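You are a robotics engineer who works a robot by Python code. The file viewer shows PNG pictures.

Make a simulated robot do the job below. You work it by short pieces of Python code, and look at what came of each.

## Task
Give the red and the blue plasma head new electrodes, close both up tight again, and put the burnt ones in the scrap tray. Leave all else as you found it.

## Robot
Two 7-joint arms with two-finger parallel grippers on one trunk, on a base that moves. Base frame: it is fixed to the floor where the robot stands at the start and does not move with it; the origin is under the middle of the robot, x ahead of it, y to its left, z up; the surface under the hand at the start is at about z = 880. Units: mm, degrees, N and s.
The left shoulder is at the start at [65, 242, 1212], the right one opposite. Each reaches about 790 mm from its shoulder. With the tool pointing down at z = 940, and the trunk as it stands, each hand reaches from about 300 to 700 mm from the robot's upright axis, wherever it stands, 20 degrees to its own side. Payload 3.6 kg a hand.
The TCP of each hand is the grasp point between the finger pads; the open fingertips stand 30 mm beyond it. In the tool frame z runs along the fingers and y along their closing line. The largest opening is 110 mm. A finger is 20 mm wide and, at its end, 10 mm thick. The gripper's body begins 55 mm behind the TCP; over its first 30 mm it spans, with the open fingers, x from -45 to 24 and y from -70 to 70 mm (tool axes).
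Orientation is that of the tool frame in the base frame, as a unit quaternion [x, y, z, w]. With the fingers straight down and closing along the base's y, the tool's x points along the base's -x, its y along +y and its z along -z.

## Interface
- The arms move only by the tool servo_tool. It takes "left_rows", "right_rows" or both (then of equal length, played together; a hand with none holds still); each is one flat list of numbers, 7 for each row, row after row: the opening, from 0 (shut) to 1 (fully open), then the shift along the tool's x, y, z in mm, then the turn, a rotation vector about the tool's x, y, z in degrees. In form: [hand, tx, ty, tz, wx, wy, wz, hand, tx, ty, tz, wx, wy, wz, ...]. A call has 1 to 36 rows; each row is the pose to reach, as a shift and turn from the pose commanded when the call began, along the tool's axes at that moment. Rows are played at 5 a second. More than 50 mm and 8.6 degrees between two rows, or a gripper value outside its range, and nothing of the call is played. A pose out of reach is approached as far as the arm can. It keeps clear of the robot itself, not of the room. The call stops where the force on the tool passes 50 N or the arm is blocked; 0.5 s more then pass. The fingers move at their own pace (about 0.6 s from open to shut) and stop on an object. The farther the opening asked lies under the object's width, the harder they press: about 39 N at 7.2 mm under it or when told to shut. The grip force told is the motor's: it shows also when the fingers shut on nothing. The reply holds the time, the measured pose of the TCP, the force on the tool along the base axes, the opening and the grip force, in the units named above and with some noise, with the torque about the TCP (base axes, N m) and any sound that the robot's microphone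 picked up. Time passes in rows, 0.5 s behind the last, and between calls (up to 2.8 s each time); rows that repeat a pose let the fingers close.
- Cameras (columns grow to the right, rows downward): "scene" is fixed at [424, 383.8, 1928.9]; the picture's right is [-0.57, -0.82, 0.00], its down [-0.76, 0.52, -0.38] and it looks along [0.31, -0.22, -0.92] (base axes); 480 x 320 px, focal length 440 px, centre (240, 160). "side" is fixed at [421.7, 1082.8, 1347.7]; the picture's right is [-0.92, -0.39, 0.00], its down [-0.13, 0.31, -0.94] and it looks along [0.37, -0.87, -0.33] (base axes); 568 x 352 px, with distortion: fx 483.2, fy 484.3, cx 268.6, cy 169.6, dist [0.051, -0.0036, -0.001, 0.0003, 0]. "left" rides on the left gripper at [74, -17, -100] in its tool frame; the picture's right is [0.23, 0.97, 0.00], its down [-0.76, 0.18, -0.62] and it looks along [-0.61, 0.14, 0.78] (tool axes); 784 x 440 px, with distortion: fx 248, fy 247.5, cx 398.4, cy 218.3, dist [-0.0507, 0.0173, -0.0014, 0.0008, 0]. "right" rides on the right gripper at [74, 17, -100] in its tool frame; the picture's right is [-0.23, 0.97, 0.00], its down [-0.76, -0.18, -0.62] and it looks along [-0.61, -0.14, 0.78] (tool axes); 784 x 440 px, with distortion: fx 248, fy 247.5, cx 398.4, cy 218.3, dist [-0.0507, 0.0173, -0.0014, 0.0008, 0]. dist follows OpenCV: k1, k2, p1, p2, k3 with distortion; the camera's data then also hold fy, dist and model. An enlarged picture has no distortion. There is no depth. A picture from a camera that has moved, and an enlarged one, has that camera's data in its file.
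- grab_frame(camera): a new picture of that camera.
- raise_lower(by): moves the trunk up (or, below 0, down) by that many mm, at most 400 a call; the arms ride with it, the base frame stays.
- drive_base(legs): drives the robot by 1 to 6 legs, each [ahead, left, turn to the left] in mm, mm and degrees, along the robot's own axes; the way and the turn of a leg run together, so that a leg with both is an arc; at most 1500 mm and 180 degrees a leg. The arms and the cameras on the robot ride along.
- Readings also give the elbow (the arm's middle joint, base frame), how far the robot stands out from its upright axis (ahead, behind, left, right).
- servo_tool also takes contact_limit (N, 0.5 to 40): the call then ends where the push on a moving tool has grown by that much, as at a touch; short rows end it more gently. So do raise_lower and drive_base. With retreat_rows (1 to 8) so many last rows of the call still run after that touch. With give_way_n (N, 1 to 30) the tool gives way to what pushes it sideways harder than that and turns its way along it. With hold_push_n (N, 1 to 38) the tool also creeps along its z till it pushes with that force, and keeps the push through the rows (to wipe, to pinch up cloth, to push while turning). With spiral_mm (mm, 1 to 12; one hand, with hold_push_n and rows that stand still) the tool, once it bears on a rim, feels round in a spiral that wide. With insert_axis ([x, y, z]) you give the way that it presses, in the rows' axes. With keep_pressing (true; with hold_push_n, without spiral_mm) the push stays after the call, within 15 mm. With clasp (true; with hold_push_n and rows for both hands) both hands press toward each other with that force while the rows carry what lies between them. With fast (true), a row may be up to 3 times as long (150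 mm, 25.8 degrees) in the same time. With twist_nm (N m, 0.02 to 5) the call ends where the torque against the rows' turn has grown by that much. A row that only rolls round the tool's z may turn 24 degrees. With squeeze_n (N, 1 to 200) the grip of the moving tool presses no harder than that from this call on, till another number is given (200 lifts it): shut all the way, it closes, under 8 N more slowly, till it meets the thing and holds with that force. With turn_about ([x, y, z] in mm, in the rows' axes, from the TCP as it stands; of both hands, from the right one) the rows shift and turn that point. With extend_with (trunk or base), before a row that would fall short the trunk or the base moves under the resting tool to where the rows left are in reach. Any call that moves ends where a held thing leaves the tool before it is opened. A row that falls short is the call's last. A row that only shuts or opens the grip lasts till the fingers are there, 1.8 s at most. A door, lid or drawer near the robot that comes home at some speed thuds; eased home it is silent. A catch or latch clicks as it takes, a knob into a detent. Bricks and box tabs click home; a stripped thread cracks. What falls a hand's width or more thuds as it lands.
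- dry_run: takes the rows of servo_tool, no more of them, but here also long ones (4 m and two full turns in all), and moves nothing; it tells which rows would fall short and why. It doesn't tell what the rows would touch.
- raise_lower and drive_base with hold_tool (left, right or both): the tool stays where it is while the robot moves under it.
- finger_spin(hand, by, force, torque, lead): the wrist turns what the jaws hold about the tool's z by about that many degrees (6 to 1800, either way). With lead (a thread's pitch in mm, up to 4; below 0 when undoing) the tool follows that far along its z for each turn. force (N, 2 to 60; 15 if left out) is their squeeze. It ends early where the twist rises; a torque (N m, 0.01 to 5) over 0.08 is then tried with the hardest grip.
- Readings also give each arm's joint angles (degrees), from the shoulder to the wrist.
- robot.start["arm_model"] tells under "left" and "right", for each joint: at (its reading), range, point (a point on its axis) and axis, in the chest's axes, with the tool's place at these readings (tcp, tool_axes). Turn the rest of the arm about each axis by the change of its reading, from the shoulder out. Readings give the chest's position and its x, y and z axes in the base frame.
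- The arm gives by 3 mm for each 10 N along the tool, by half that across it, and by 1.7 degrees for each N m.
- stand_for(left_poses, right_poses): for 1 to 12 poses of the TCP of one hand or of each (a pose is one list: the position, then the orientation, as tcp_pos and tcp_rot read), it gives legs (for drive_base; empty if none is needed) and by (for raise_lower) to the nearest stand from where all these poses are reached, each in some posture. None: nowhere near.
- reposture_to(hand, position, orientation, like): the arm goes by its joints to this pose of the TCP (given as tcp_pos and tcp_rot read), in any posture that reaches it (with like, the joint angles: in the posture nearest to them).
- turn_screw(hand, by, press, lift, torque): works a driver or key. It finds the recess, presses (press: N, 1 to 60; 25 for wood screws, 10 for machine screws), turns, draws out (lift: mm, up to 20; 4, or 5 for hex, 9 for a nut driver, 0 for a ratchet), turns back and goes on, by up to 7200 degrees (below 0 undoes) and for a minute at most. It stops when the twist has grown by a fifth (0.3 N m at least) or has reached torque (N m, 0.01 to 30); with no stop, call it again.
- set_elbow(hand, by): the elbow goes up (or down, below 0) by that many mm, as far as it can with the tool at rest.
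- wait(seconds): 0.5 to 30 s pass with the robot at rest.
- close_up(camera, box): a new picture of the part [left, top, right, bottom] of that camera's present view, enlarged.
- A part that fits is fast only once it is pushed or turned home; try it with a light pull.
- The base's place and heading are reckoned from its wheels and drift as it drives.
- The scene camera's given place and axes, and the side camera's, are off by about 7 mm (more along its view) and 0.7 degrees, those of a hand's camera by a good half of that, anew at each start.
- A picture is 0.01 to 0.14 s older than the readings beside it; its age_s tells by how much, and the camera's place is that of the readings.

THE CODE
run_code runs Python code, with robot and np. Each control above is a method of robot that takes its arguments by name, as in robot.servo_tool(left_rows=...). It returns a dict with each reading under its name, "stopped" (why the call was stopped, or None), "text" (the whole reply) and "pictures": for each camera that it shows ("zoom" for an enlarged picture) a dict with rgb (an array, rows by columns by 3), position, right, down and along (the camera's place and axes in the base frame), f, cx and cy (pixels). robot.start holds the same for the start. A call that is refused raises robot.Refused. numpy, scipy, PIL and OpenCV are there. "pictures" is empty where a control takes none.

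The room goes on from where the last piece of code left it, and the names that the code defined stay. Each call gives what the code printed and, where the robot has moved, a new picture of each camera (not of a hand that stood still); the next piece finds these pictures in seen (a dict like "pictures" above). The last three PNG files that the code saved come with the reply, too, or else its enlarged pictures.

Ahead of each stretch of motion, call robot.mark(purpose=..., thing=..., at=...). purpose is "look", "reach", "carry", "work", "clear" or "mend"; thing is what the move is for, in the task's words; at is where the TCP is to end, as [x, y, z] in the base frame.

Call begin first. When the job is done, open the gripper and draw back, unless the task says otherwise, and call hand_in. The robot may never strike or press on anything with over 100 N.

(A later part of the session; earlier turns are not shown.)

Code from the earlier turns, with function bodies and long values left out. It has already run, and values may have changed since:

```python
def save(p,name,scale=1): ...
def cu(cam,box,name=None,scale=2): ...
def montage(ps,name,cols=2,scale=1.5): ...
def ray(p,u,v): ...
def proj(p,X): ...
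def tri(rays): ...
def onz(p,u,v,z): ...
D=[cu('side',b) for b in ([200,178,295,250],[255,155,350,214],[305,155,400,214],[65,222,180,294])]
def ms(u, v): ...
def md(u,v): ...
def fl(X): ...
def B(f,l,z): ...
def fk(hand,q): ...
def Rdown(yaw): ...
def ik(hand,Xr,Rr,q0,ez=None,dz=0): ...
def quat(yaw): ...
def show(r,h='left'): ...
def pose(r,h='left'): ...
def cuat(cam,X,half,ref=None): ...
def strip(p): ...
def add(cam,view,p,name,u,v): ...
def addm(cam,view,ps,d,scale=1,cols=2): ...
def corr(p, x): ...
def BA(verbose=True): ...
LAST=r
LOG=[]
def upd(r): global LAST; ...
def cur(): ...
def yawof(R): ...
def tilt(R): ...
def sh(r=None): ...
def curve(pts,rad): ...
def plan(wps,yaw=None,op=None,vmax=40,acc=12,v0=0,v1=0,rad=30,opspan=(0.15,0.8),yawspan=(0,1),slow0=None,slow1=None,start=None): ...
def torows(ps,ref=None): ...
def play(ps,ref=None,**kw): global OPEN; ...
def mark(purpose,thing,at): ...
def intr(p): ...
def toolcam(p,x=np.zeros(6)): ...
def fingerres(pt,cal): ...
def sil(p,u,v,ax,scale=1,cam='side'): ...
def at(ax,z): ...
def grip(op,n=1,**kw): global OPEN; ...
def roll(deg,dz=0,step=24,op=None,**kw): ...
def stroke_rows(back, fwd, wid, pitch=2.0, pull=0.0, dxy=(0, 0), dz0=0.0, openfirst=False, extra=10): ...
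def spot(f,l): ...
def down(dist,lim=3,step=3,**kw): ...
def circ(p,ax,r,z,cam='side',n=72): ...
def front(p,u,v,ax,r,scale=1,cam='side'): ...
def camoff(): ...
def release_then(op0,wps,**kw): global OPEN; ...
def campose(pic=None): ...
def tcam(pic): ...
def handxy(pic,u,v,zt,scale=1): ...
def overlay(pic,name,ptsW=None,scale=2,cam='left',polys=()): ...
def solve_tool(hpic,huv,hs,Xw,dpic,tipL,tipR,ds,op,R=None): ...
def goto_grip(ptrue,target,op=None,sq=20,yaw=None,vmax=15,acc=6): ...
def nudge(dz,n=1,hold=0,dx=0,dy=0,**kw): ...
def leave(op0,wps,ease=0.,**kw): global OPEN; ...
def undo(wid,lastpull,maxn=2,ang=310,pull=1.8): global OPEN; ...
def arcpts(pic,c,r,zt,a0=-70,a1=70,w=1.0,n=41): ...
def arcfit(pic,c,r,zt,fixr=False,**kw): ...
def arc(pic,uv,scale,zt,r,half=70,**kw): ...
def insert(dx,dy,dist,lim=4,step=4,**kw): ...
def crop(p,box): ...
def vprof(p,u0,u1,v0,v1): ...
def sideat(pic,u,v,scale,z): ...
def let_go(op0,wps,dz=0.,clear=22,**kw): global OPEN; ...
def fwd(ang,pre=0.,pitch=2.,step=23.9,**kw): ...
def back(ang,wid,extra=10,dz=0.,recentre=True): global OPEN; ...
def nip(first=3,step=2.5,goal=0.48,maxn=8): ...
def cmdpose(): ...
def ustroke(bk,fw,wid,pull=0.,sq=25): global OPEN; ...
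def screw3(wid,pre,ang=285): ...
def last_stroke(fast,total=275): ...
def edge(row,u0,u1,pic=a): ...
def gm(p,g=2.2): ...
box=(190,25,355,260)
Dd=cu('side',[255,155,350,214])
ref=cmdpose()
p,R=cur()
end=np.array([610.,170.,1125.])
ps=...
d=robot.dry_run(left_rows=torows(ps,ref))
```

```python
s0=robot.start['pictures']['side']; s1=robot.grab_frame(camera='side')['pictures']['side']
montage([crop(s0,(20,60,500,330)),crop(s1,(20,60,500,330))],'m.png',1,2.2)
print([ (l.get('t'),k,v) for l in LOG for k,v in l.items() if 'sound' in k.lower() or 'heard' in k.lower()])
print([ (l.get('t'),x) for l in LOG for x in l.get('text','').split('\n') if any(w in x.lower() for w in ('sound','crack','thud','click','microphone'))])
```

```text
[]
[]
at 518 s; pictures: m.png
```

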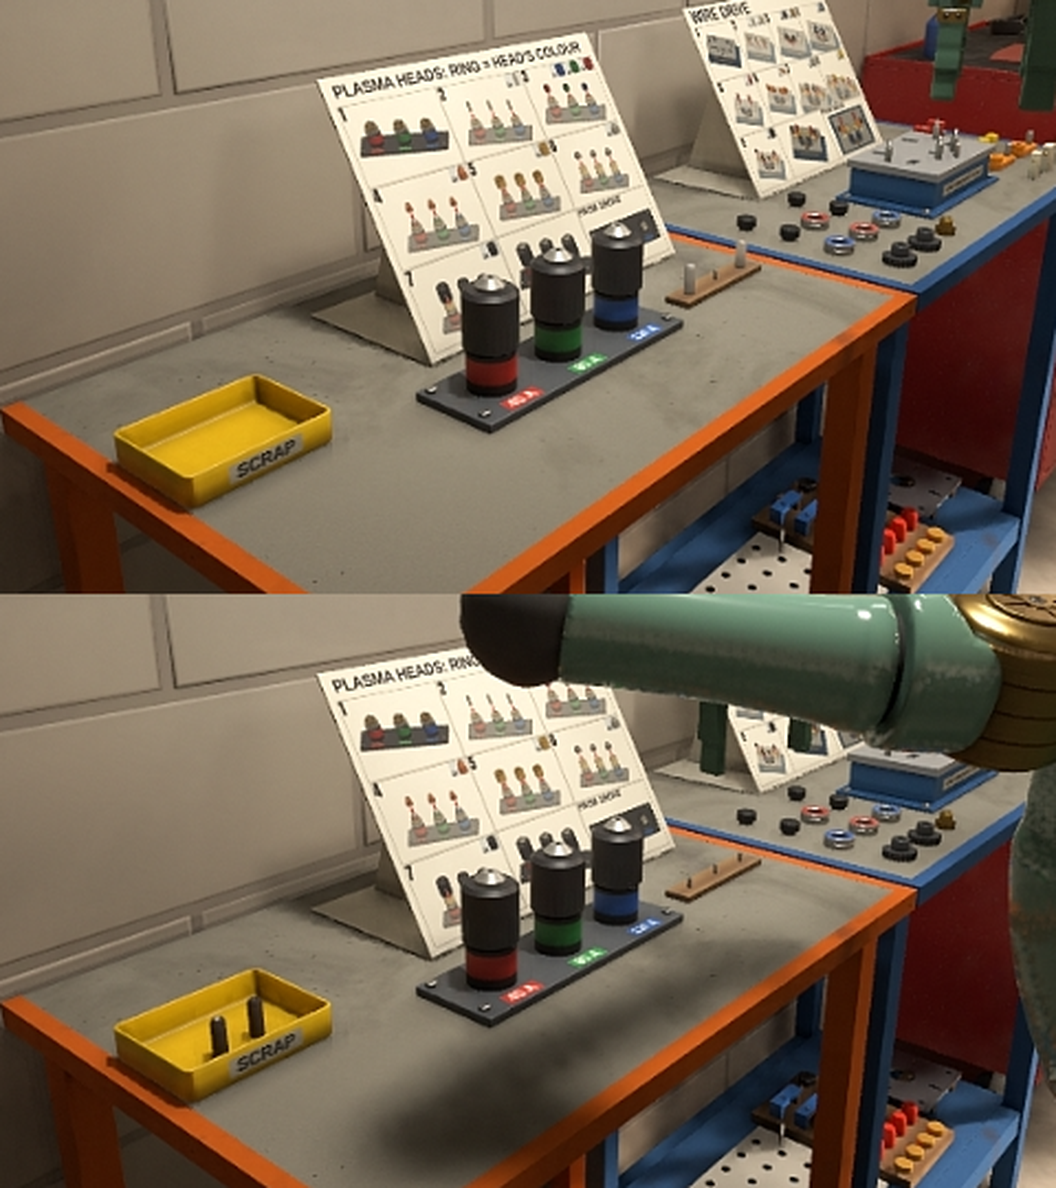

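Request:
hand_in()

```text
Handed in.
```

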